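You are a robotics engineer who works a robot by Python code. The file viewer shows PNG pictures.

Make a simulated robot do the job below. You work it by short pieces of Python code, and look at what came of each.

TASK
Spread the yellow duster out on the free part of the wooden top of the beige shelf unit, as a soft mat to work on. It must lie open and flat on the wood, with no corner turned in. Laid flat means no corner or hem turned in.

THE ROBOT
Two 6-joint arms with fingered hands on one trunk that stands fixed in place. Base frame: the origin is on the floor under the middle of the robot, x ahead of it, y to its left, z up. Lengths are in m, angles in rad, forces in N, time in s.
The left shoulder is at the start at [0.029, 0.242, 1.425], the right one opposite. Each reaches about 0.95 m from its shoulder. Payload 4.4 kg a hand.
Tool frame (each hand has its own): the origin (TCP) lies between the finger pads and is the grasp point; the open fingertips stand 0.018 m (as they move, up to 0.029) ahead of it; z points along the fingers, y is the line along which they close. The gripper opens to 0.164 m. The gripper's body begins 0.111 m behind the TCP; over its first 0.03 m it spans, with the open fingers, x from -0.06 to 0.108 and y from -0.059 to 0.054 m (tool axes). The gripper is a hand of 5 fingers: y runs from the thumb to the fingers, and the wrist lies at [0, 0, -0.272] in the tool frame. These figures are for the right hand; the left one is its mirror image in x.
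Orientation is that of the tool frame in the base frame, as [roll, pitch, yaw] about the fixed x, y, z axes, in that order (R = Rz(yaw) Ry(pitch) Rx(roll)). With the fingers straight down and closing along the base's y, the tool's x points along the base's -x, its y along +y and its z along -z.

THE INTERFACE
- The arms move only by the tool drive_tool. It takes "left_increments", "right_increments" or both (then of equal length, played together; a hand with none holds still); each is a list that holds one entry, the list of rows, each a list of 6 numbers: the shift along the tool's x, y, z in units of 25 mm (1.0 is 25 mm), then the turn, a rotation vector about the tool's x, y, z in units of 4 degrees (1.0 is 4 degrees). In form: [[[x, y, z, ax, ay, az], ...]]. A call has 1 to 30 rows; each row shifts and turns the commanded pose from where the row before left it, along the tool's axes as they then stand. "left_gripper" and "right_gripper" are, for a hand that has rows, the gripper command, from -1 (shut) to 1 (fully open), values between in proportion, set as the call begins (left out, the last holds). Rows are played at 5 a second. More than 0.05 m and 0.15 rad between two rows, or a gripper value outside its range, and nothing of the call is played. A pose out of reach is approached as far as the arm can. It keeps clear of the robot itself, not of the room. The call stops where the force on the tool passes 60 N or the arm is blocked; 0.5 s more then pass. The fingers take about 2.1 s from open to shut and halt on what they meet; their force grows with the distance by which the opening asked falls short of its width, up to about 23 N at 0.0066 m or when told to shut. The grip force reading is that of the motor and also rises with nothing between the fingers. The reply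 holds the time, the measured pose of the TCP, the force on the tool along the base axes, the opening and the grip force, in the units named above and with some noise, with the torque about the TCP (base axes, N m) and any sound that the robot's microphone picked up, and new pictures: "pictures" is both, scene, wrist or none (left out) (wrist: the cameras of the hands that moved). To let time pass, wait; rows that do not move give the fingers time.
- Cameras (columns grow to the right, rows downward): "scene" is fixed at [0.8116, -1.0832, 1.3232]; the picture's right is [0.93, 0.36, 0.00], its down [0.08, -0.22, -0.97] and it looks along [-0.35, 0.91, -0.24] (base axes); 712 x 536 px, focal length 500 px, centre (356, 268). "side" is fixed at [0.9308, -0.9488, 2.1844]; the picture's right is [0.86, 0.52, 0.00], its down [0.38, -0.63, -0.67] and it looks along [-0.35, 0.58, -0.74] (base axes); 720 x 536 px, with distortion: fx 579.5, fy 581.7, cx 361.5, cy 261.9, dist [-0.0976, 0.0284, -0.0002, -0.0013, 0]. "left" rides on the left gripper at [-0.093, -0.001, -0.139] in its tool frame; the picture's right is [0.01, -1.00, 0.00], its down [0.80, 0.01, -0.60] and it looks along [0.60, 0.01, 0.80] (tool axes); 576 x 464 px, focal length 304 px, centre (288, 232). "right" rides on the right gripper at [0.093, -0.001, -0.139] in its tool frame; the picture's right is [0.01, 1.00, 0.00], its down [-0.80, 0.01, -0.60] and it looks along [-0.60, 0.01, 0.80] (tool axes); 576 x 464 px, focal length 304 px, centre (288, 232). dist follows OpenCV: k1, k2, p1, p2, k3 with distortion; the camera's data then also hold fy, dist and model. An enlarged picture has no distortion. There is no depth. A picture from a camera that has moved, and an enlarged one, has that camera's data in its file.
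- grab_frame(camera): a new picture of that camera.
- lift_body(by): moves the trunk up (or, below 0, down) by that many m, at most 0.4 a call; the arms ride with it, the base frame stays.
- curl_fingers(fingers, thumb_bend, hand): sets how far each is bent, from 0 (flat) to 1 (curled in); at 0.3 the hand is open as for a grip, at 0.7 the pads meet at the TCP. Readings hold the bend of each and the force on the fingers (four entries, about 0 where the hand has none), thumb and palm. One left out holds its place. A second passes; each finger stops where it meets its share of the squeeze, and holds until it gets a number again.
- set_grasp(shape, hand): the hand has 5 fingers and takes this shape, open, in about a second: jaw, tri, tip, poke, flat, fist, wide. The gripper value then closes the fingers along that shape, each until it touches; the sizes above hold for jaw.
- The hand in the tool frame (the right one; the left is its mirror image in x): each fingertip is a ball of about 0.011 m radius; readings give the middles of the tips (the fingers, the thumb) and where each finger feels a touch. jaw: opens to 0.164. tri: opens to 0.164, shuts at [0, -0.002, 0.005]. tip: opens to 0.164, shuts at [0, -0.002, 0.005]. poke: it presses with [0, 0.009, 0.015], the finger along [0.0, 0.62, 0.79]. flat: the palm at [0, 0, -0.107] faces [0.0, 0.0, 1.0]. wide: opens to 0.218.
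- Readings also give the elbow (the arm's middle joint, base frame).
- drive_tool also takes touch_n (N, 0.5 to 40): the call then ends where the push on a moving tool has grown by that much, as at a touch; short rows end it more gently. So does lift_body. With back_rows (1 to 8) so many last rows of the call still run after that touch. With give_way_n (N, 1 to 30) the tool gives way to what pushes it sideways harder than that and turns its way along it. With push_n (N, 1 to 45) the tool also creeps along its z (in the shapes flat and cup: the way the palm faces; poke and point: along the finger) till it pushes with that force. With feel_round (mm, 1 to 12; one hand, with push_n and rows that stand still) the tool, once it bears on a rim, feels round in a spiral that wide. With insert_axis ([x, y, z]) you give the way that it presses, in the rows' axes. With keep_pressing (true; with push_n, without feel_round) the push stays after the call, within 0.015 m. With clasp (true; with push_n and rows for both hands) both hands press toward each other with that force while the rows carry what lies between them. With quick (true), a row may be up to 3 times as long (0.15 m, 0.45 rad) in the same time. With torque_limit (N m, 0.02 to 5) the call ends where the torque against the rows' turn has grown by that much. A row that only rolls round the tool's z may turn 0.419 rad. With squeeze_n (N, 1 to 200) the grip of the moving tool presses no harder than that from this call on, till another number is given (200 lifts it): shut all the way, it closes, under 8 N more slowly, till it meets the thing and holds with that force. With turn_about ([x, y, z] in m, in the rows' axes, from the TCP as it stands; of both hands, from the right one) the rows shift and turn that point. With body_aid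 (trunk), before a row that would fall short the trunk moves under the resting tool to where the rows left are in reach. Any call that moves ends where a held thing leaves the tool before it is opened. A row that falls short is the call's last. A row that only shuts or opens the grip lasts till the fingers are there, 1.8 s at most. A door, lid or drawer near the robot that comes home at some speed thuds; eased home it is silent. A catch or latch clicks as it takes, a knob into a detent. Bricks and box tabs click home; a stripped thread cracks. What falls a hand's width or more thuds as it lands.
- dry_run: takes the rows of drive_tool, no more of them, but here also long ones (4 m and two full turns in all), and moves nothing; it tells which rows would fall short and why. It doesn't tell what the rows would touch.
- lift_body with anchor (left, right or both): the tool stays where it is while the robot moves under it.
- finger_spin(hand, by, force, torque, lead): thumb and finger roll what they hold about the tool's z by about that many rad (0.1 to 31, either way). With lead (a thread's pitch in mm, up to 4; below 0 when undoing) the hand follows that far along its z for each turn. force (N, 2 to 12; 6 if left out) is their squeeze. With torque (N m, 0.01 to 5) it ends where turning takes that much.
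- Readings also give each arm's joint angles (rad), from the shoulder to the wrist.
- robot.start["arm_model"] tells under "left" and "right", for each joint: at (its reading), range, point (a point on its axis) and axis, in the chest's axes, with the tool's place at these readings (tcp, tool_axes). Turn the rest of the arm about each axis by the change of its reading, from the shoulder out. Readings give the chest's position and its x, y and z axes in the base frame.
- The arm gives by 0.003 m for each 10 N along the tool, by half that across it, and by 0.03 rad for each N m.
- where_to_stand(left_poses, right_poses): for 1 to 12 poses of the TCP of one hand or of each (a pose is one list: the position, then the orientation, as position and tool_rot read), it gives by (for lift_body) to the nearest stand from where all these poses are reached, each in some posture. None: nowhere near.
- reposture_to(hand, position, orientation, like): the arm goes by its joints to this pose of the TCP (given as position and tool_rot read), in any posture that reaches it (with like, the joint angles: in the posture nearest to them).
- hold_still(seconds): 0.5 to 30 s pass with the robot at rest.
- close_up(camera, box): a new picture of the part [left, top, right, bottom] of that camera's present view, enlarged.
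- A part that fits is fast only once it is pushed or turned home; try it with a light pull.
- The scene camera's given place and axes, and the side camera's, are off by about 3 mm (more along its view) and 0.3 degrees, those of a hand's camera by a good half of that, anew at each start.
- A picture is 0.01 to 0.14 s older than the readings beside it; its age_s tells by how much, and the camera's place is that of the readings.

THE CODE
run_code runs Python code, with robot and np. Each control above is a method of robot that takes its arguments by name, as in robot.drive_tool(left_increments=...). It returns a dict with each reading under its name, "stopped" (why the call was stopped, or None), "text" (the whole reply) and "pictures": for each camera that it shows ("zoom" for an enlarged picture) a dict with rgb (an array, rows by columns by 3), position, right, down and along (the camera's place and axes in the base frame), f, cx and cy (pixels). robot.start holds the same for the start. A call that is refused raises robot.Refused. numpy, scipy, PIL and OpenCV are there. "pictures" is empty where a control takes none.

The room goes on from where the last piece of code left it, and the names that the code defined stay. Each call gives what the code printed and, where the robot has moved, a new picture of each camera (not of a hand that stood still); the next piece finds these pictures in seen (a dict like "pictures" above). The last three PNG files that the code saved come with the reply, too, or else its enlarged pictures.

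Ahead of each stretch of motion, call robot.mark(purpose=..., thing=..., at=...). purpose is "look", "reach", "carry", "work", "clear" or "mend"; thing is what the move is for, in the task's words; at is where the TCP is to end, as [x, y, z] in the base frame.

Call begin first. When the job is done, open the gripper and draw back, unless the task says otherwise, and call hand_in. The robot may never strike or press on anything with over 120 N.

Request:
begin()

```text
The code runs in /workdir/runs/start0.
t: 0.0
left_position: [0.281, 0.3378, 1.3622]
left_tool_rot: [3.141, -0.002, 3.14]
left_wrist_force: [0.6, 0.3, -0.3]
left_moment: [-0.05, -0.01, 0.01]
left_opening: 0.1637
left_grip_force: 0.0
left_shape: jaw
left_bend: [0.3, 0.3]
left_finger forces: [0.0, 0.0, 0.0, 0.1, 0.0, 0.0]
left_fingertips: [[-0.0422, 0.0928, 0.0061], [-0.0143, 0.0928, 0.0063], [0.0137, 0.0933, 0.0059], [0.0426, 0.0937, 0.0057], [0.0007, -0.0977, 0.003]]
left_joint angles: [0.438, 2.194, 0.0, 2.288, 2.325, -1.51, 2.26]
left_elbow: [0.0115, 0.528, 1.6337]
right_position: [0.3141, -0.3727, 1.3624]
right_tool_rot: [3.141, -0.003, 3.141]
right_wrist_force: [0.1, -0.4, -0.9]
right_moment: [0.0, 0.01, 0.02]
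right_opening: 0.1641
right_grip_force: 0.1
right_shape: jaw
right_bend: [0.3, 0.3]
right_finger forces: [0.0, 0.0, 0.1, 0.0, 0.0, 0.1]
right_fingertips: [[0.043, 0.0928, 0.0067], [0.0134, 0.0931, 0.0072], [-0.0137, 0.0929, 0.0068], [-0.0425, 0.0924, 0.007], [-0.0004, -0.0965, 0.0038]]
right_joint angles: [0.307, 2.232, 0.0, 2.149, -0.85, 1.482, 2.107]
right_elbow: [0.0185, -0.5226, 1.6466]
trunk travel left (down, up): [-0.675, 0.067]
chest position: [0.0041, -0.0002, 1.4222]
chest axes: [[1.0, 0.0, -0.0038], [0.0, 1.0, 0.0], [0.0038, 0.0, 1.0]]
at 0 s; pictures: scene, right, left, side
```

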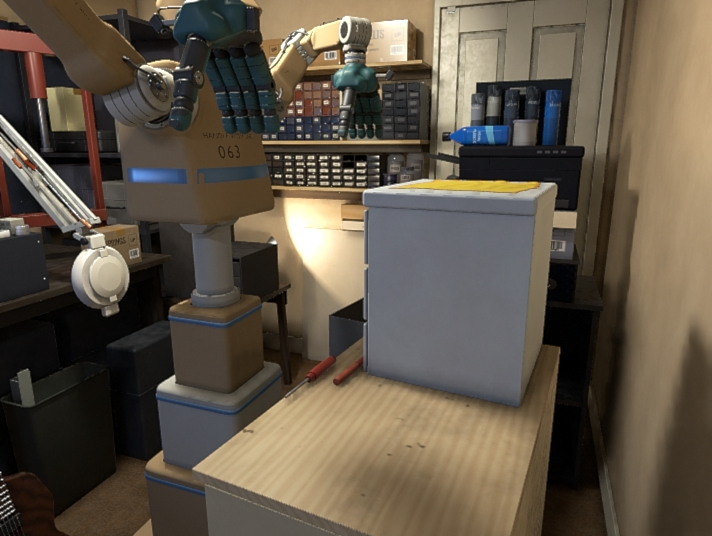

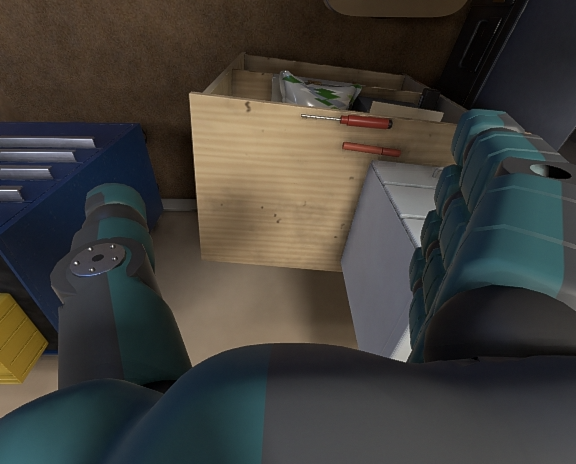

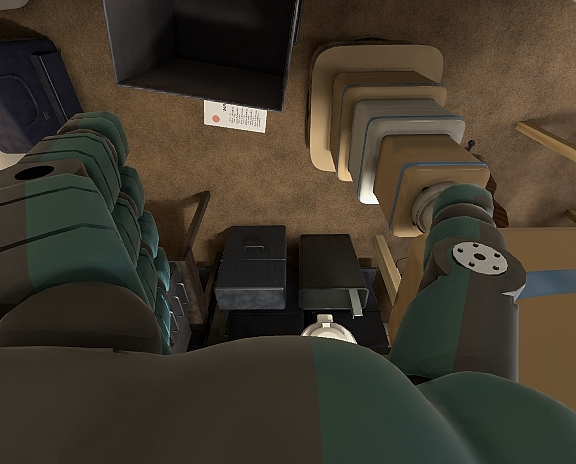

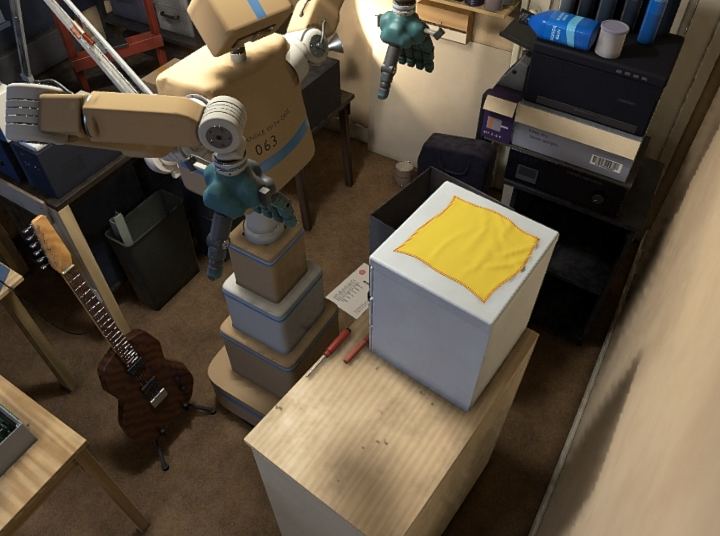

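```python
print(robot.start.keys())
for k,v in robot.start['pictures'].items():
    print(k,{a:b for a,b in v.items() if a!='rgb'})
print(robot.start['arm_model'])
z1=robot.close_up(camera='side',box=[370,165,570,325])
z2=robot.close_up(camera='scene',box=[350,130,570,260])
print(z1['text'])
print({a:b for a,b in z1['pictures']['zoom'].items() if a!='rgb'})
print({a:b for a,b in z2['pictures']['zoom'].items() if a!='rgb'})
```

```text
dict_keys(['stopped', 'text', 't', 'left_position', 'left_tool_rot', 'left_wrist_force', 'left_moment', 'left_opening', 'left_grip_force', 'left_shape', 'left_bend', 'left_finger forces', 'left_fingertips', 'left_joint angles', 'left_elbow', 'right_position', 'right_tool_rot', 'right_wrist_force', 'right_moment', 'right_opening', 'right_grip_force', 'right_shape', 'right_bend', 'right_finger forces', 'right_fingertips', 'right_joint angles', 'right_elbow', 'trunk travel left (down, up)', 'chest position', 'chest axes', 'pictures', 'arm_model'])
scene {'position': array([ 0.8116, -1.0832,  1.3232]), 'right': array([0.9347, 0.3555, 0.    ]), 'down': array([ 0.0841, -0.2212, -0.9716]), 'along': array([-0.3454,  0.9081, -0.2367]), 'f': 499.9, 'cx': 356.0, 'cy': 268.0, 'age_s': 0.085}
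right {'position': array([ 0.2234, -0.3756,  1.5027]), 'right': array([-1.260e-02,  9.999e-01, -6.000e-04]), 'down': array([0.8006, 0.0106, 0.5992]), 'along': array([ 0.5992,  0.007 , -0.8006]), 'f': 303.5, 'cx': 288.0, 'cy': 232.0, 'age_s': 0.04}
left {'position': array([0.3756, 0.3365, 1.5012]), 'right': array([-1.360e-02, -9.999e-01, -4.000e-04]), 'down': array([-0.7997,  0.0106,  0.6003]), 'along': array([-0.6002,  0.0085, -0.7997]), 'f': 303.5, 'cx': 288.0, 'cy': 232.0, 'age_s': 0.028}
side {'position': array([ 0.9308, -0.9488,  2.1844]), 'right': array([0.857 , 0.5153, 0.    ]), 'down': array([ 0.3817, -0.6347, -0.6719]), 'along': array([-0.3462,  0.5758, -0.7407]), 'f': 579.5, 'cx': 361.5, 'cy': 261.9, 'fy': 581.7, 'dist': array([-0.0976,  0.0284, -0.0002, -0.0013,  0.    ]), 'model': 'radial', 'age_s': 0.073}
{'left': {'at': [0.43825, 2.19353, 0.0, 2.28865, 2.32408, -1.50954, 2.25968], 'range': [[-1.15192, 2.96706], [-0.40143, 2.56563], [0.0, 0.0], [0.03491, 2.51327], [-2.86234, 2.86234], [-2.00713, 2.00713], [-3.00197, 3.00197]], 'point': [[0.0161, 0.1704, 0.0011], [0.0251, 0.2418, 0.003], [0.0106, 0.3289, 0.0618], [0.0048, 0.5283, 0.2116], [0.1005, 0.4785, 0.2268], [0.2716, 0.3377, 0.214], [0.2719, 0.3377, 0.159]], 'axis': [[0.0008, -0.9553, -0.2955], [0.9044, -0.1254, 0.4079], [0.0, 0.0, 0.0], [0.4044, 0.5568, -0.7255], [-0.7707, 0.6346, 0.0574], [-0.6358, -0.7719, -0.0039], [-0.0055, -0.0005, 1.0]], 'slides': [False, False, False, False, False, False, False], 'tcp': [0.2731, 0.3378, -0.0579], 'tool_axes': [[-1.0, 0.0002, -0.0055], [0.0002, 1.0, 0.0005], [0.0055, 0.0005, -1.0]]}, 'right': {'at': [0.30648, 2.23297, 0.0, 2.14885, -0.84928, 1.48266, 2.10609], 'range': [[-1.15192, 2.96706], [-0.40143, 2.56563], [0.0, 0.0], [0.03491, 2.51327], [-2.86234, 2.86234],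 [-2.00713, 2.00713], [-3.00197, 3.00197]], 'point': [[0.0161, -0.1704, 0.0011], [0.0225, -0.2421, 0.0021], [0.011, -0.3263, 0.0656], [0.0135, -0.5199, 0.2228], [0.1162, -0.4859, 0.2344], [0.3065, -0.3731, 0.2159], [0.3068, -0.3731, 0.1609]], 'axis': [[-0.0008, -0.9553, 0.2955], [-0.9526, -0.0892, -0.2909], [0.0, 0.0, 0.0], [-0.2842, 0.602, 0.7462], [0.8572, 0.5082, -0.0835], [-0.5102, 0.86, -0.0031], [0.0055, -0.0003, -1.0]], 'slides': [False, False, False, False, False, False, False], 'tcp': [0.308, -0.3731, -0.0561], 'tool_axes': [[-1.0, -0.0002, -0.0055], [-0.0002, 1.0, -0.0003], [0.0055, -0.0003, -1.0]]}}
3.33 times; it has an f, cx and cy of its own
{'position': array([ 0.9308, -0.9488,  2.1844]), 'right': array([0.857 , 0.5153, 0.    ]), 'down': array([ 0.3817, -0.6347, -0.6719]), 'along': array([-0.3462,  0.5758, -0.7407]), 'f': 1932.3, 'cx': -7.7, 'cy': 327.0, 'age_s': 0.073}
{'position': array([ 0.8116, -1.0832,  1.3232]), 'right': array([0.9347, 0.3555, 0.    ]), 'down': array([ 0.0841, -0.2212, -0.9716]), 'along': array([-0.3454,  0.9081, -0.2367]), 'f': 1617.8, 'cx': 19.4, 'cy': 504.3, 'age_s': 0.085}
at 0 s; pictures: 002_zoom.png, 003_zoom.png
```

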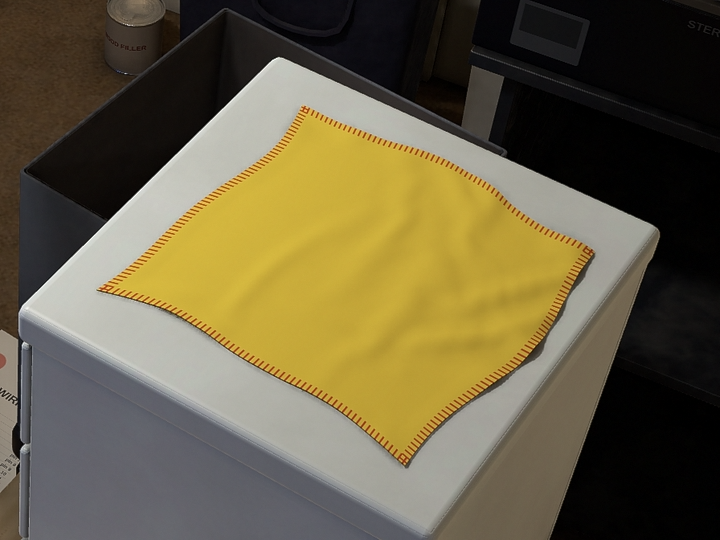

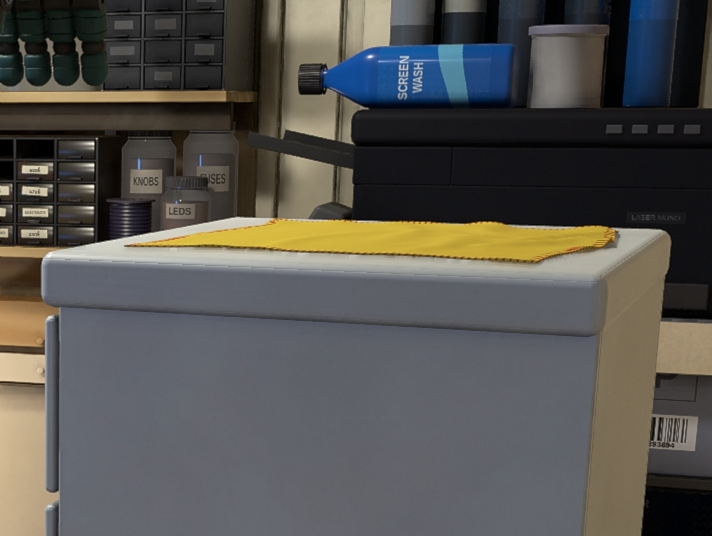

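```python
import cv2
from PIL import Image, ImageDraw
from scipy.spatial.transform import Rotation as Rot
np.set_printoptions(precision=4,suppress=True)
def ray(c,u,v):
    if 'dist' in c and c.get('dist') is not None:
        K=np.array([[c['f'],0,c['cx']],[0,c.get('fy',c['f']),c['cy']],[0,0,1]])
        x,y=cv2.undistortPoints(np.array([[[u,v]]],float),K,np.array(c['dist'],float))[0,0]
    else:
        x=(u-c['cx'])/c['f'];y=(v-c['cy'])/c.get('fy',c['f'])
    d=np.array(c['along'])+x*np.array(c['right'])+y*np.array(c['down'])
    return np.array(c['position']),d/np.linalg.norm(d)
def tri(*obs):
    A=np.zeros((3,3));b=np.zeros(3);R=[]
    for c,u,v in obs:
        o,d=ray(c,u,v);M=np.eye(3)-np.outer(d,d);A+=M;b+=M@o;R.append((o,M))
    p=np.linalg.solve(A,b)
    return p,[round(float(np.linalg.norm(M@(p-o))),4) for o,M in R]
def onz(c,u,v,z):
    o,d=ray(c,u,v);return o+d*(z-o[2])/d[2]
def proj(c,p):
    q=np.array(p)-np.array(c['position']);z=q@c['along'];x=q@c['right']/z;y=q@c['down']/z
    if c.get('dist') is not None:
        k1,k2,p1,p2,k3=c['dist'];r=x*x+y*y;s=1+k1*r+k2*r*r+k3*r**3
        x,y=x*s+2*p1*x*y+p2*(r+2*x*x),y*s+p1*(r+2*y*y)+2*p2*x*y
    return np.array([c['cx']+c['f']*x,c['cy']+c.get('fy',c['f'])*y])
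Z1=z1['pictures']['zoom'];Z2=z2['pictures']['zoom']
S=robot.start['pictures']
print('cloth near-left',tri((Z1,98,290),(Z2,125,246)))
print('cloth near-right',tri((Z1,406,466),(Z2,535,263)))
print('cloth far-right',tri((Z1,595,251),(Z2,614,229)))
print('cloth far-left',tri((Z1,303,105),(Z2,273,220)))
print('box',tri((Z1,20,312),(Z2,45,256)),tri((Z1,430,535),(Z2,600,279)),tri((Z1,659,230),(Z2,668,231)),tri((Z1,278,57),(Z2,236,217)))
print('wood',tri((S['side'],245,439),(S['scene'],194,468),(S['right'],190,93)))
print('wood far',tri((S['side'],538,333),(S['scene'],560,347)))
print('boxfoot',tri((S['side'],469,410),(S['scene'],519,406),(S['right'],342,269)))
z3=robot.close_up(camera='side',box=[230,300,550,536]);Z3=z3['pictures']['zoom']
z4=robot.close_up(camera='right',box=[170,60,470,300]);Z4=z4['pictures']['zoom']
z5=robot.close_up(camera='scene',box=[180,290,580,536]);Z5=z5['pictures']['zoom']
```

```text
cloth near-left (array([ 0.5299, -0.1534,  1.2441]), [0.0046, 0.0046])
cloth near-right (array([ 0.765 , -0.1856,  1.2445]), [0.0046, 0.0046])
cloth far-right (array([0.801 , 0.0512, 1.2472]), [0.0065, 0.0065])
cloth far-left (array([0.5681, 0.0863, 1.2455]), [0.0056, 0.0056])
box (array([ 0.4941, -0.1948,  1.2405]), [0.0043, 0.0043]) (array([ 0.798 , -0.2242,  1.241 ]), [0.0039, 0.0039]) (array([0.833 , 0.0969, 1.2439]), [0.0051, 0.0051]) (array([0.5299, 0.1273, 1.2445]), [0.0044, 0.0044])
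wood (array([ 0.365 , -0.5663,  0.864 ]), [0.0045, 0.0038, 0.0009])
wood far (array([0.872 , 0.099 , 0.8696]), [0.0031, 0.0031])
boxfoot (array([ 0.8043, -0.2219,  0.8804]), [0.0019, 0.0113, 0.0102])
at 0 s; pictures: 004_zoom.png, 005_zoom.png, 006_zoom.png
```

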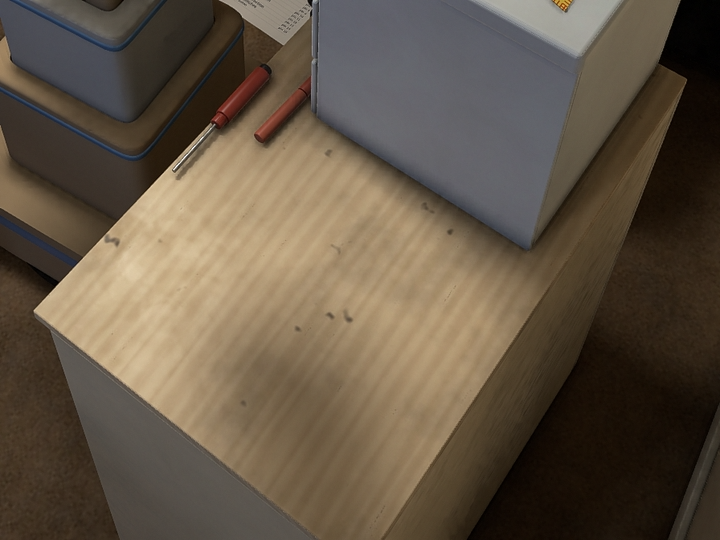

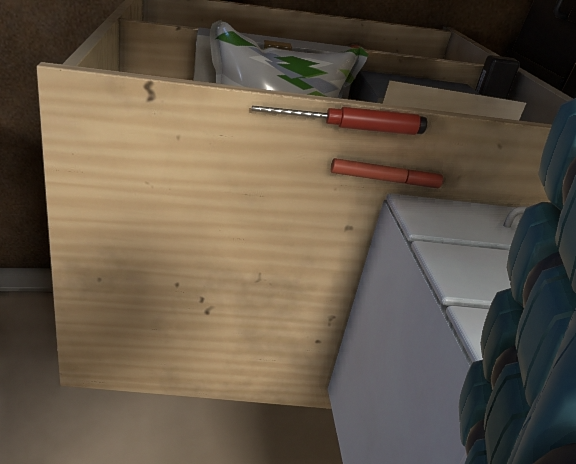

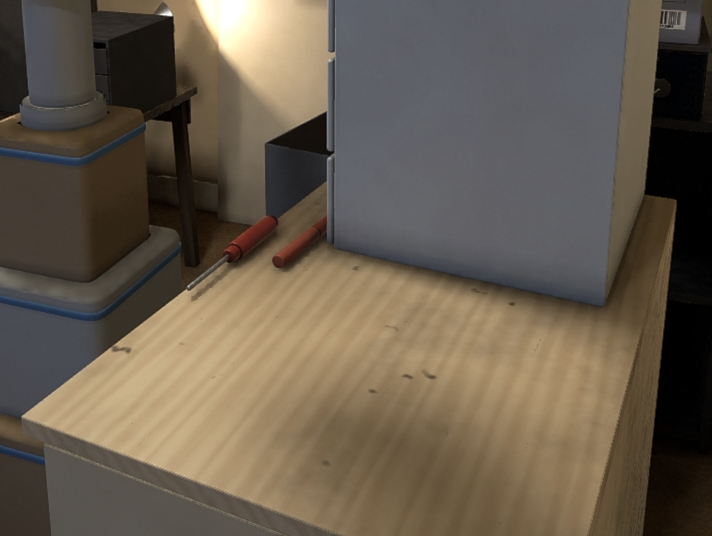

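```python
print('corner',tri((Z3,34,312),(Z4,38,66),(Z5,22,416)))
print('knot1',tri((Z3,330,316),(Z4,202,299),(Z5,407,376)))
print('knot2',tri((Z3,450,232),(Z4,318,342),(Z5,512,303)))
print('knot3',tri((Z3,298,329),(Z4,177,285),(Z5,372,391)))
print('knot4',tri((Z3,328,153),(Z4,348,228),(Z5,356,268)))
print('knot5',tri((Z3,243,403),(Z4,99,279),(Z5,325,463)))
zw=0.866
for n,(u,v) in dict(c1=(38,66),c2=(61,385),c3=(330,407),boxfoot=(329,391),boxfront=(386,198),pen1=(332,165),pen2=(443,181),sd1=(250,108),sd2=(427,125),edge=(550,124)).items():
    print(n,onz(Z4,u,v,zw))
for n,(u,v) in dict(c1=(34,312),e1=(318,540),e2=(383,540),boxfoot=(529,250),boxfront=(316,116),pen1=(259,139),sd1=(174,172),sd2=(267,68),far=(686,79)).items():
    print(n,onz(Z3,u,v,zw))
```

```text
corner (array([ 0.3645, -0.5682,  0.8643]), [0.0035, 0.0015, 0.0045])
knot1 (array([ 0.6459, -0.4041,  0.8661]), [0.0039, 0.0013, 0.0043])
knot2 (array([ 0.7135, -0.2453,  0.8679]), [0.0044, 0.0016, 0.0046])
knot3 (array([ 0.6239, -0.4359,  0.8667]), [0.0036, 0.0015, 0.0045])
knot4 (array([ 0.5408, -0.2272,  0.8672]), [0.004, 0.0011, 0.0044])
knot5 (array([ 0.6167, -0.5349,  0.8662]), [0.003, 0.0012, 0.0039])
c1 [ 0.3646 -0.5662  0.866 ]
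c2 [ 0.8005 -0.6114  0.866 ]
c3 [ 0.8398 -0.2121  0.866 ]
boxfoot [ 0.8072 -0.2174  0.866 ]
boxfront [ 0.5029 -0.1869  0.866 ]
pen1 [ 0.4642 -0.2546  0.866 ]
pen2 [ 0.4814 -0.1254  0.866 ]
sd1 [ 0.4033 -0.349   0.866 ]
sd2 [ 0.4186 -0.1575  0.866 ]
edge [ 0.4159 -0.0253  0.866 ]
c1 [ 0.3691 -0.5686  0.866 ]
e1 [ 0.7543 -0.6101  0.866 ]
e2 [ 0.8086 -0.5774  0.866 ]
boxfoot [ 0.8044 -0.2201  0.866 ]
boxfront [ 0.5056 -0.1892  0.866 ]
pen1 [ 0.463  -0.2535  0.866 ]
sd1 [ 0.4006 -0.3445  0.866 ]
sd2 [ 0.4157 -0.159   0.866 ]
far [0.878  0.0992 0.866 ]
at 0 s; pictures: none, as the robot has not moved
```

```python
def rpy(R): return Rot.from_matrix(R).as_euler('xyz').tolist()
def frame(z,y):
    z=np.array(z,float);z/=np.linalg.norm(z);y=np.array(y,float);y-=z*(y@z);y/=np.linalg.norm(y)
    return np.column_stack([np.cross(y,z),y,z])
for p in [(0.5,-0.29,0.88),(0.45,-0.3,0.88),(0.7,-0.3,1.12),(0.44,-0.54,1.12)]:
  for zz in [(0,0,-1),(0.5,-0.5,-0.7),(0.3,-0.8,-0.5)]:
    try:
        r=robot.where_to_stand(left_poses=[list(p)+rpy(frame(zz,(1,0,0)))])
        print(p,zz,r['text'][:150] if isinstance(r,dict) else r)
    except Exception as e: print(p,zz,e)
a=robot.close_up(camera='side',box=[440,205,550,305])
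b=robot.close_up(camera='scene',box=[440,150,560,220])
import os,shutil
print(os.cpu_count(),shutil.which('gcc'),shutil.which('cc'))
```

```text
(0.5, -0.29, 0.88) (0, 0, -1) by: None
(0.5, -0.29, 0.88) (0.5, -0.5, -0.7) by: None
(0.5, -0.29, 0.88) (0.3, -0.8, -0.5) by: None
(0.45, -0.3, 0.88) (0, 0, -1) by: None
(0.45, -0.3, 0.88) (0.5, -0.5, -0.7) by: None
(0.45, -0.3, 0.88) (0.3, -0.8, -0.5) by: None
(0.7, -0.3, 1.12) (0, 0, -1) by: None
(0.7, -0.3, 1.12) (0.5, -0.5, -0.7) by: None
(0.7, -0.3, 1.12) (0.3, -0.8, -0.5) by: None
(0.44, -0.54, 1.12) (0, 0, -1) by: None
(0.44, -0.54, 1.12) (0.5, -0.5, -0.7) by: None
(0.44, -0.54, 1.12) (0.3, -0.8, -0.5) by: None
2 None None
at 0 s; pictures: scene, side, 019_zoom.png, 020_zoom.png
```

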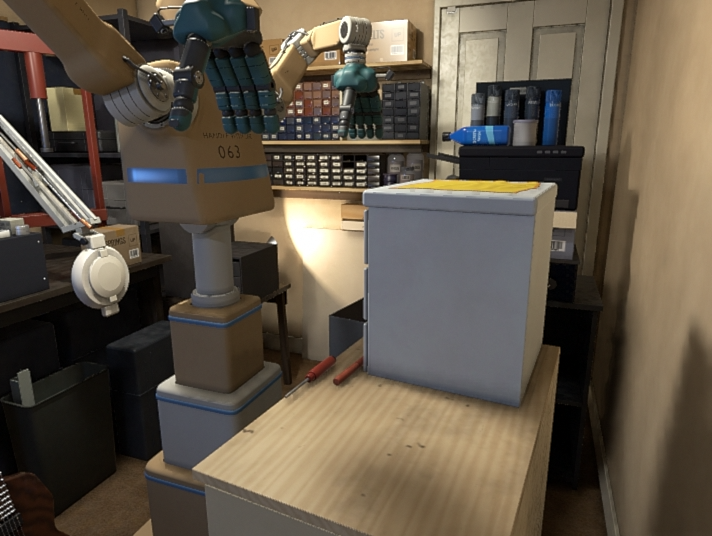

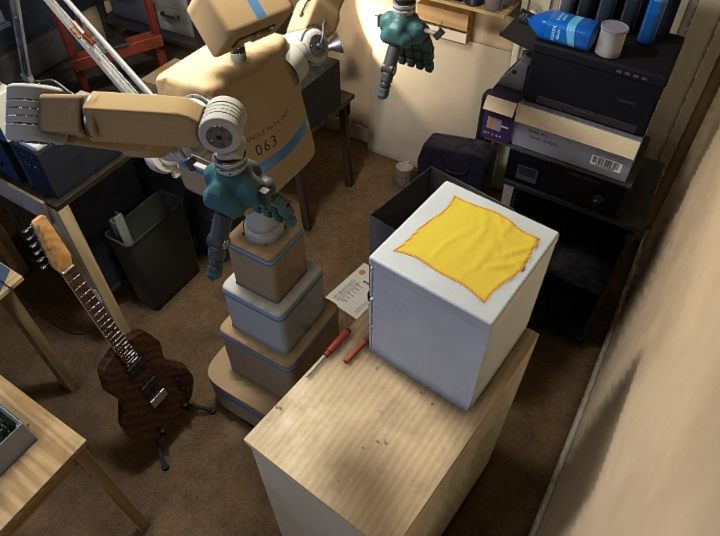

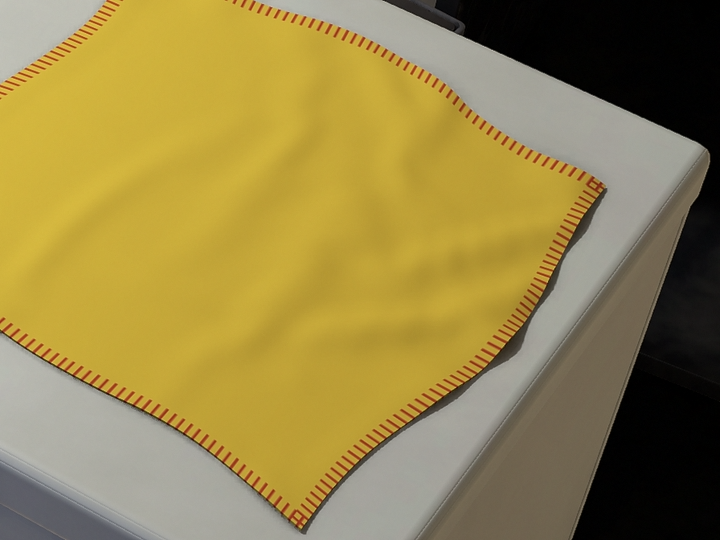

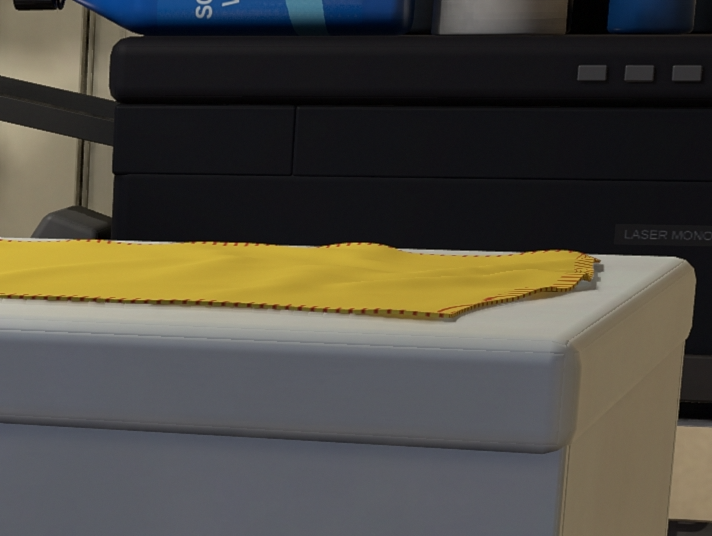

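```python
import time
def topview(c,z,x0,x1,y0,y1,res=0.0005,grid=0.05):
    xs=np.arange(x1,x0,-res);ys=np.arange(y1,y0,-res)
    X,Y=np.meshgrid(xs,ys,indexing='ij')
    P=np.stack([X,Y,np.full_like(X,z)],-1).reshape(-1,3)
    uv=proj(c,P).T.reshape(len(xs),len(ys),2).astype(np.float32)
    im=cv2.remap(np.ascontiguousarray(c['rgb']),uv[...,0]-0.5,uv[...,1]-0.5,cv2.INTER_CUBIC)
    im=Image.fromarray(im);d=ImageDraw.Draw(im)
    for gx in np.arange(np.ceil(x0/grid)*grid,x1,grid):
        r=(x1-gx)/res;d.text((2,r-5),'%.2f'%gx,fill=(0,255,255))
        for gy in np.arange(np.ceil(y0/grid)*grid,y1,grid):
            q=(y1-gy)/res;d.line([q-3,r,q+3,r],fill=(0,160,255));d.line([q,r-3,q,r+3],fill=(0,160,255))
    for gy in np.arange(np.ceil(y0/grid)*grid,y1,grid):
        d.text(((y1-gy)/res-12,2),'%.2f'%gy,fill=(0,255,255))
    return im
topview(Z1,1.2445,0.47,0.86,-0.25,0.15).save('top0.png')
h=robot.close_up(camera='side',box=[180,140,320,290])
h=robot.close_up(camera='scene',box=[140,0,310,150])
Image.fromarray(h['pictures']['zoom']['rgb']).save('hand.png')
```

```text
at 0 s; pictures: top0.png, hand.png
```

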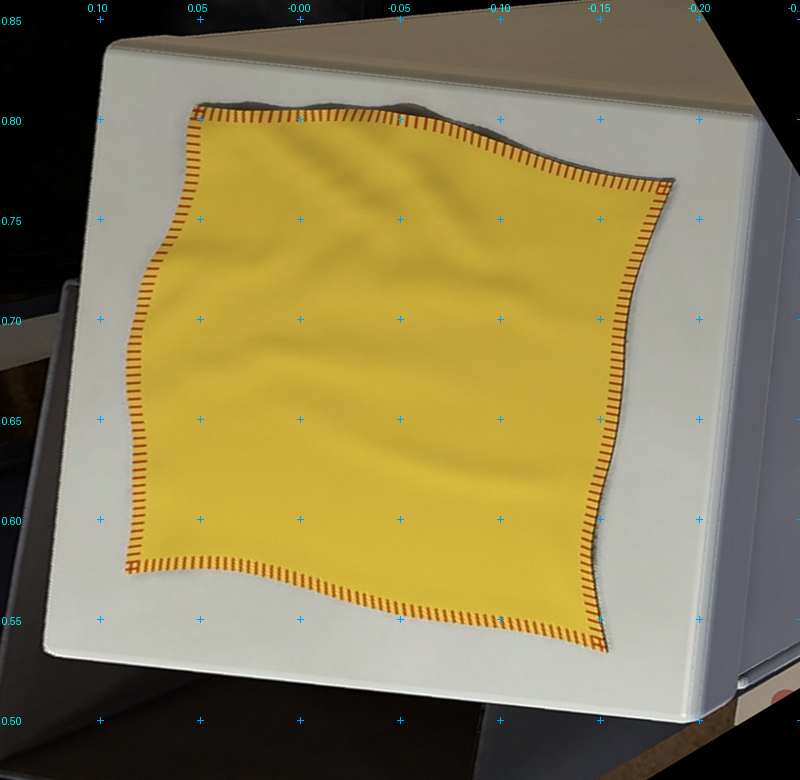

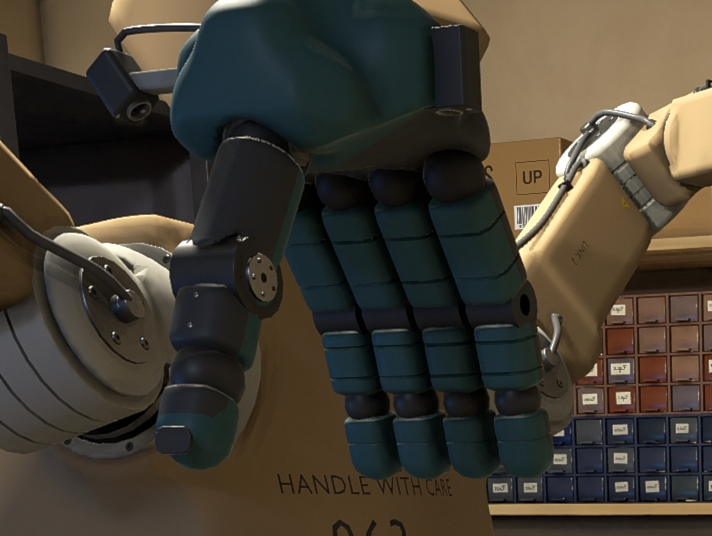

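```python
src='''
import numpy as np
from scipy.spatial import cKDTree
from PIL import Image, ImageDraw
class Cloth:
    def __init__(s,params,n=17,L=0.245,dt=0.0007,mu=0.5,drag=1.5):
        s.n=n;s.h=h=L/(n-1);s.L=L;s.dt=dt;s.B=len(params);s.mu=mu;s.drag=drag
        P=np.array(params,float)
        s.kb=(9.81*P[:,0]**3/h**4).astype(np.float32)[None,None,None,:]
        s.ks=(9.81*P[:,1]/h**2).astype(np.float32)[None,None,:]
        u=np.arange(n)*h
        x=np.zeros((3,n,n,s.B),np.float32);x[0]=u[:,None,None];x[1]=(u-L/2)[None,:,None]
        x[2]=np.random.rand(n,n,s.B)*3e-4
        s.x=x;s.v=np.zeros_like(x);s.w=np.ones((n,n,s.B),np.float32);s.k=0;s.rc=0.8*h
        s.pins=None;s.balls=[];s.floor=0.
    def pairs(s):
        n=s.n;X=s.x.reshape(3,-1).T.copy();b=np.arange(len(X))%s.B;X[:,0]+=b*5
        p=cKDTree(X).query_pairs(s.rc*1.5,output_type='ndarray')
        a=p//s.B;i=a//n;j=a%n
        m=(abs(i[:,0]-i[:,1])>1)|(abs(j[:,0]-j[:,1])>1)
        s.pp=p[m]
    def step(s):
        x=s.x;dt=s.dt;h=s.h
        f=np.zeros_like(x);y=x+0.004*s.v
        d=(y[:,2:]-2*y[:,1:-1]+y[:,:-2])*s.kb;f[:,2:]-=d;f[:,1:-1]+=2*d;f[:,:-2]-=d
        d=(y[:,:,2:]-2*y[:,:,1:-1]+y[:,:,:-2])*s.kb;f[:,:,2:]-=d;f[:,:,1:-1]+=2*d;f[:,:,:-2]-=d
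        d1=x[:,1:,1:]-x[:,:-1,:-1];d2=x[:,1:,:-1]-x[:,:-1,1:]
        d=(y[:,1:,1:]+y[:,:-1,:-1]-y[:,1:,:-1]-y[:,:-1,1:])*s.kb*1.0
        g=((d1*d1).sum(0)-(d2*d2).sum(0))/(4*h*h);g=g*(1+8*g*g)*s.ks/2
        d1=d1*g;d2=d2*g
        f[:,1:,1:]-=d+d1;f[:,:-1,:-1]-=d-d1;f[:,1:,:-1]+=d+d2;f[:,:-1,1:]+=d-d2
        f[2]-=9.81
        p=x+dt*(s.v*(1-s.drag*dt)+dt*f)
        if s.pins is not None:
            for (i,j),q in s.pins.items(): p[:,i,j,:]=np.asarray(q,np.float32)[:,None]
        w=s.w
        for o in (0,1):
            for ax in (0,1):
                if ax==0: a=p[:,o:-1:2];b=p[:,o+1::2];wa=w[o:-1:2];wb=w[o+1::2]
                else: a=p[:,:,o:-1:2];b=p[:,:,o+1::2];wa=w[:,o:-1:2];wb=w[:,o+1::2]
                d=b-a;l=np.sqrt((d*d).sum(0))+1e-9;d*=(1-h/l)/(wa+wb+1e-9)
                a+=d*wa;b-=d*wb
        if s.k%25==0:s.pairs()
        s.k+=1
        if len(s.pp):
            F=p.reshape(3,-1);X0=x.reshape(3,-1);a,b=s.pp.T;d=F[:,a]-F[:,b];l=np.sqrt((d*d).sum(0))+1e-9;m=l<s.rc
            if m.any():
                a=a[m];b=b[m];d=d[:,m]/l[m];pen=(s.rc-l[m])*0.02
                r=(F[:,a]-X0[:,a])-(F[:,b]-X0[:,b]);r-=d*(r*d).sum(0);rl=np.sqrt((r*r).sum(0))+1e-12
                c=d*pen-r*np.minimum(0.2,0.3*pen/rl);W=w.reshape(-1)
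                np.add.at(F,(slice(None),a),c*W[a]);np.add.at(F,(slice(None),b),-c*W[b])
        for A,Bp,r in s.balls:
            A=np.asarray(A,np.float32)[:,None,None,None];e=np.asarray(Bp,np.float32)[:,None,None,None]-A
            t=np.clip(((p-A)*e).sum(0)/((e*e).sum()+1e-12),0,1);d=p-A-t*e;l=np.sqrt((d*d).sum(0))+1e-9
            p+=d*(np.maximum(r-l,0)/l*w*0.3)
        pen=np.maximum(s.floor-p[2],0)*w;p[2]+=pen
        d=p[:2]-x[:2];l=np.sqrt((d*d).sum(0))+1e-12;p[:2]-=d*np.minimum(1,s.mu*pen/l)
        s.v=(p-x)/dt;s.x=p
    def setpins(s,pins):
        s.pins=pins;s.w[:]=1
        if pins:
            for (i,j) in pins:s.w[i,j]=0
def draw(x,R,c,size=170,span=0.4):
    im=Image.new('RGB',(size,size),(60,60,60));d=ImageDraw.Draw(im)
    P=np.einsum('ab,bij->aij',np.array(R,float),x-np.array(c)[:,None,None]);n=x.shape[1];Q=[]
    for i in range(n-1):
        for j in range(n-1):
            q=np.array([P[:,i,j],P[:,i+1,j],P[:,i+1,j+1],P[:,i,j+1]]);N=np.cross(q[2]-q[0],q[3]-q[1]);N/=np.linalg.norm(N)+1e-12
            Q.append((q[:,2].mean(),q,N,i in(0,n-2) or j in(0,n-2)))
    for z,q,N,e in sorted(Q,key=lambda t:t[0]):
        k=0.35+0.65*abs(N@np.array([0.3,0.3,0.9]));col=np.array((250,210,40) if N[2]>0 else (90,170,250))*k*(0.8 if e else 1)
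        d.polygon([(size/2+a*size/span,size/2-b*size/span) for a,b,_ in q],fill=tuple(int(t) for t in col))
    return im
def sheet(rows):
    w,h=rows[0][0].size;im=Image.new('RGB',(w*len(rows[0]),h*len(rows)))
    for i,r in enumerate(rows):
        for j,a in enumerate(r):im.paste(a,(j*w,i*h))
    return im
TOP=[[0,-1,0],[1,0,0],[0,0,1]];FRONT=[[0,-1,0],[0,0,1],[-1,0,0]];SIDE=[[1,0,0],[0,0,1],[0,-1,0]]
'''
open('mycloth.py','w').write(src);exec(src)
params=[(0.012,0.1),(0.012,0.6),(0.018,0.1),(0.018,0.6),(0.027,0.1),(0.027,0.6)]
def sm(t): t=min(max(t,0),1);return t*t*(3-2*t)
def toolR(tilt):  # columns: width dir, toward-body dir, finger dir
    return np.array([[0,np.cos(tilt),np.sin(tilt)],[1,0,0],[0,np.sin(tilt),-np.cos(tilt)]])
def run(c,local,way,side,snap=None):
    # way: list of (T,pos,tilt)
    out=[]
    for T,pos,tilt in way:
        p0,t0=c.pose;N=int(T/c.dt)
        for k in range(N):
            a=sm((k+1)/N);p=p0+(np.array(pos)-p0)*a;R=toolR(t0+(tilt-t0)*a)
            if local:
                c.pins={ij:p+R@q for ij,q in local.items()}
                if side: c.balls=[(p+R@np.array([-0.043,side*0.012,0]),p+R@np.array([0.043,side*0.012,0]),0.012),(p+R@np.array([0,-side*0.013,0]),p+R@np.array([0,-side*0.013,0]),0.012)]
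            c.step()
        c.pose=(np.array(pos,float),tilt);out.append(c.x.copy())
    return out
def pinch(c,local,pos,T=0.6):
    R=toolR(0);st={ij:c.x[:,ij[0],ij[1],0].copy() for ij in local};c.setpins(st);N=int(T/c.dt)
    for k in range(N):
        a=sm((k+1)/N);c.pins={ij:st[ij]*(1-a)+a*(np.array(pos)+R@q) for ij,q in local.items()};c.step()
    c.pose=(np.array(pos,float),0.)
def scen_edge(side,tilt,drag=0.03):
    c=Cloth(params);h=c.h
    local={}
    for j in (7,8,9):
        local[(1,j)]=np.array([(j-8)*h,0,-h*0.8]);local[(2,j)]=np.array([(j-8)*h,0.001,0.2*h])
    pinch(c,local,(1.5*h,0,0.012))
    o=run(c,local,[(1.6,(0.15,0,0.27),tilt),(0.8,(0.15,0,0.27),tilt),(0.4,(0.15,0,0.22),tilt),(2.0,(-0.07-drag,0,0.015),tilt)],side)
    c.setpins(None);c.balls=[];o+=run(c,None,[(0.7,(0,0,0),0)],0)
    return [[draw(o[1][...,b],FRONT,(0.15,0,0.15)) for b in range(c.B)],[draw(o[1][...,b],TOP,(0.15,0,0.15)) for b in range(c.B)],[draw(o[-1][...,b],TOP,(0.02,0,0)) for b in range(c.B)]]
t=time.time();r1=scen_edge(-1,0.6);print(time.time()-t)
r2=scen_edge(1,0.0)
sheet(r1+r2).save('sim1.png')
```

```text
17.121062755584717
at 0 s; pictures: sim1.png
```

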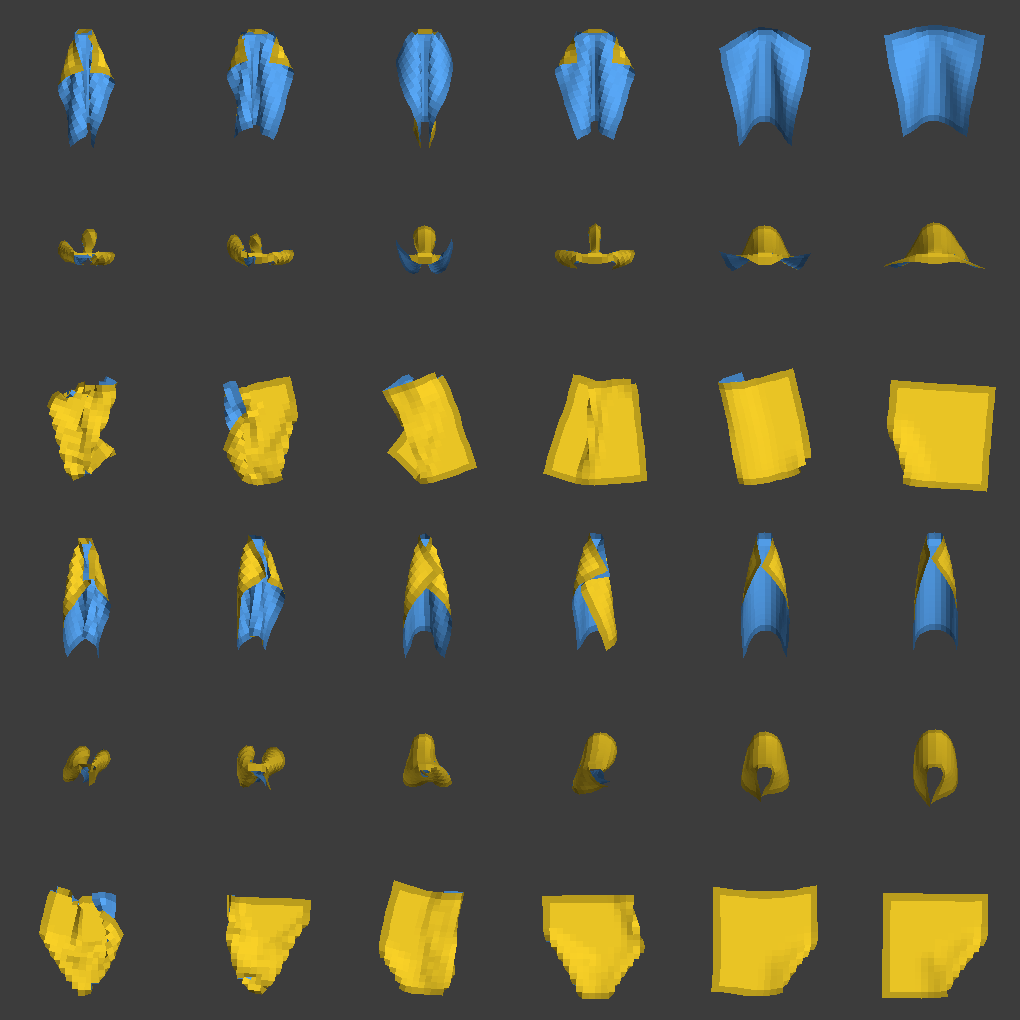

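```python
import copy
def scen_corner():
    c=Cloth(params);h=c.h
    # rotate so that corner (0,0) is at origin and diagonal along +x
    u=c.x[0].copy();v=c.x[1]+c.L/2;c.x[0]=(u+v)/2**.5;c.x[1]=(v-u)/2**.5
    local={(1,1):np.array([0,0,-h*0.7]),(2,1):np.array([-h*.707,0.0,0]),(1,2):np.array([h*.707,0.0,0])}
    pinch(c,local,(2*h,0,0.012))
    o=run(c,local,[(1.8,(0.18,0,0.38),0),(0.8,(0.18,0,0.38),0)],0)
    rows=[[draw(o[1][...,b],FRONT,(0.18,0,0.2)) for b in range(c.B)],[draw(o[1][...,b],TOP,(0.18,0,0.15)) for b in range(c.B)]]
    for sg in (-1,1):
        d=copy.deepcopy(c)
        run(d,local,[(0.4,(0.18,0,0.31),0),(2.4,(0.18+sg*0.34,0,0.015),0)],0)
        d.setpins(None);o=run(d,None,[(0.7,(0,0,0),0)],0)
        rows.append([draw(o[-1][...,b],TOP,(0.18+sg*0.2,0,0)) for b in range(c.B)])
    return rows
def scen_edge2(side,tilt,tilt2):
    c=Cloth(params);h=c.h
    local={}
    for j in (7,8,9):
        local[(1,j)]=np.array([(j-8)*h,0,-h*0.8]);local[(2,j)]=np.array([(j-8)*h,0.001,0.2*h])
    pinch(c,local,(1.5*h,0,0.012))
    o=run(c,local,[(1.6,(0.15,0,0.27),tilt),(0.8,(0.15,0,0.27),tilt),(0.4,(0.15,0,0.22),tilt),(2.0,(0.15+0.25,0,0.015),tilt2)],side)
    c.setpins(None);c.balls=[];o+=run(c,None,[(0.7,(0,0,0),0)],0)
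    return [[draw(o[-1][...,b],TOP,(0.3,0,0)) for b in range(c.B)]]
t=time.time();r1=scen_corner();r2=scen_edge2(-1,0.6,0.0);r3=scen_edge2(1,0,-0.6);print(time.time()-t)
sheet(r1+r2+r3).save('sim1.png')
```

```text
59.433135747909546
at 0 s; pictures: sim1.png
```

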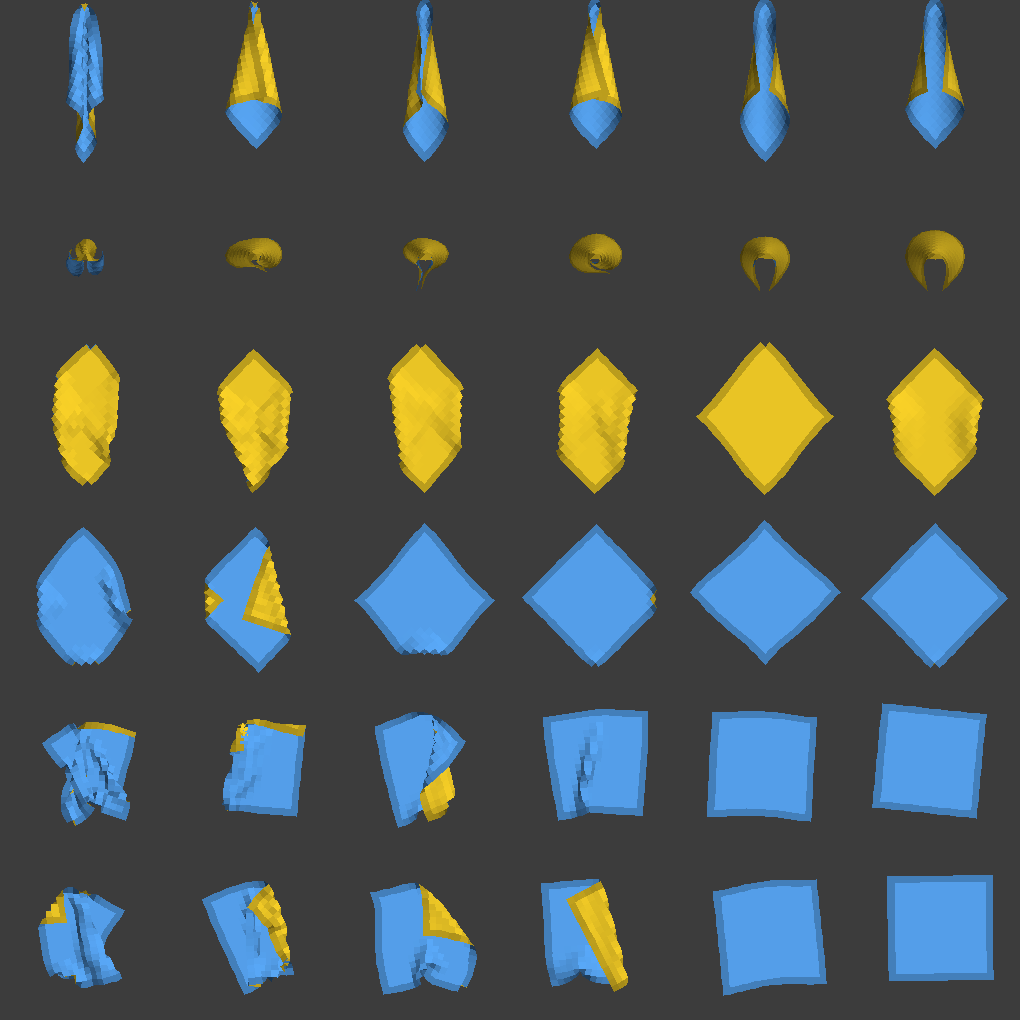

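```python
def start_corner(prm=params):
    c=Cloth(prm);h=c.h
    u=c.x[0].copy();v=c.x[1]+c.L/2;c.x[0]=(u+v)/2**.5;c.x[1]=(v-u)/2**.5
    local={(1,1):np.array([0,0,-h*0.7]),(2,1):np.array([-h*.707,0.0,0]),(1,2):np.array([h*.707,0.0,0])}
    pinch(c,local,(2*h,0,0.012))
    return c,local
from scipy.interpolate import PchipInterpolator
def runp(c,local,pts,side,snaps=()):
    # pts: (t,x,z,tilt), smooth
    p0,t0=c.pose;A=np.array([(0,p0[0],p0[2],t0)]+list(pts));f=PchipInterpolator(A[:,0],A[:,1:]);N=int(A[-1,0]/c.dt);out=[]
    Q=f(np.arange(1,N+1)*c.dt);sn={int(s/c.dt) for s in snaps}
    for k in range(N):
        p=np.array([Q[k,0],0,Q[k,1]]);R=toolR(Q[k,2])
        c.pins={ij:p+R@q for ij,q in local.items()}
        if side: c.balls=[(p+R@np.array([-0.043,side*0.012,0]),p+R@np.array([0.043,side*0.012,0]),0.012),(p+R@np.array([0,-side*0.013,0]),p+R@np.array([0,-side*0.013,0]),0.012)]
        c.step()
        if k in sn: out.append(c.x.copy())
    c.pose=(p,Q[-1,2]);return out+[c.x.copy()]
rows=[];t=time.time()
for pts,side in [([(0.9,0.2,0.07,0),(1.4,0.28,0.18,0),(2.2,0.28,0.38,0.3),(2.8,0.28,0.38,0.3)],-1),
                 ([(0.9,0.17,0.13,0.5),(2.0,0.22,0.38,0.6),(2.6,0.22,0.38,0.6)],-1),
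                 ([(1.3,0.32,0.06,0),(1.9,0.38,0.18,0),(2.7,0.38,0.38,0.3),(3.3,0.38,0.38,0.3)],-1),
                 ([(0.9,0.08,0.15,0),(2.0,0.12,0.38,0),(2.6,0.12,0.38,0)],1)]:
    c,local=start_corner();o=runp(c,local,pts,side);x=pts[-1][1]
    rows+=[[draw(o[-1][...,b],FRONT,(x,0,0.2)) for b in range(c.B)]]
print(time.time()-t);sheet(rows).save('sim1.png')
```

```text
34.30367112159729
at 0 s; pictures: sim1.png
```

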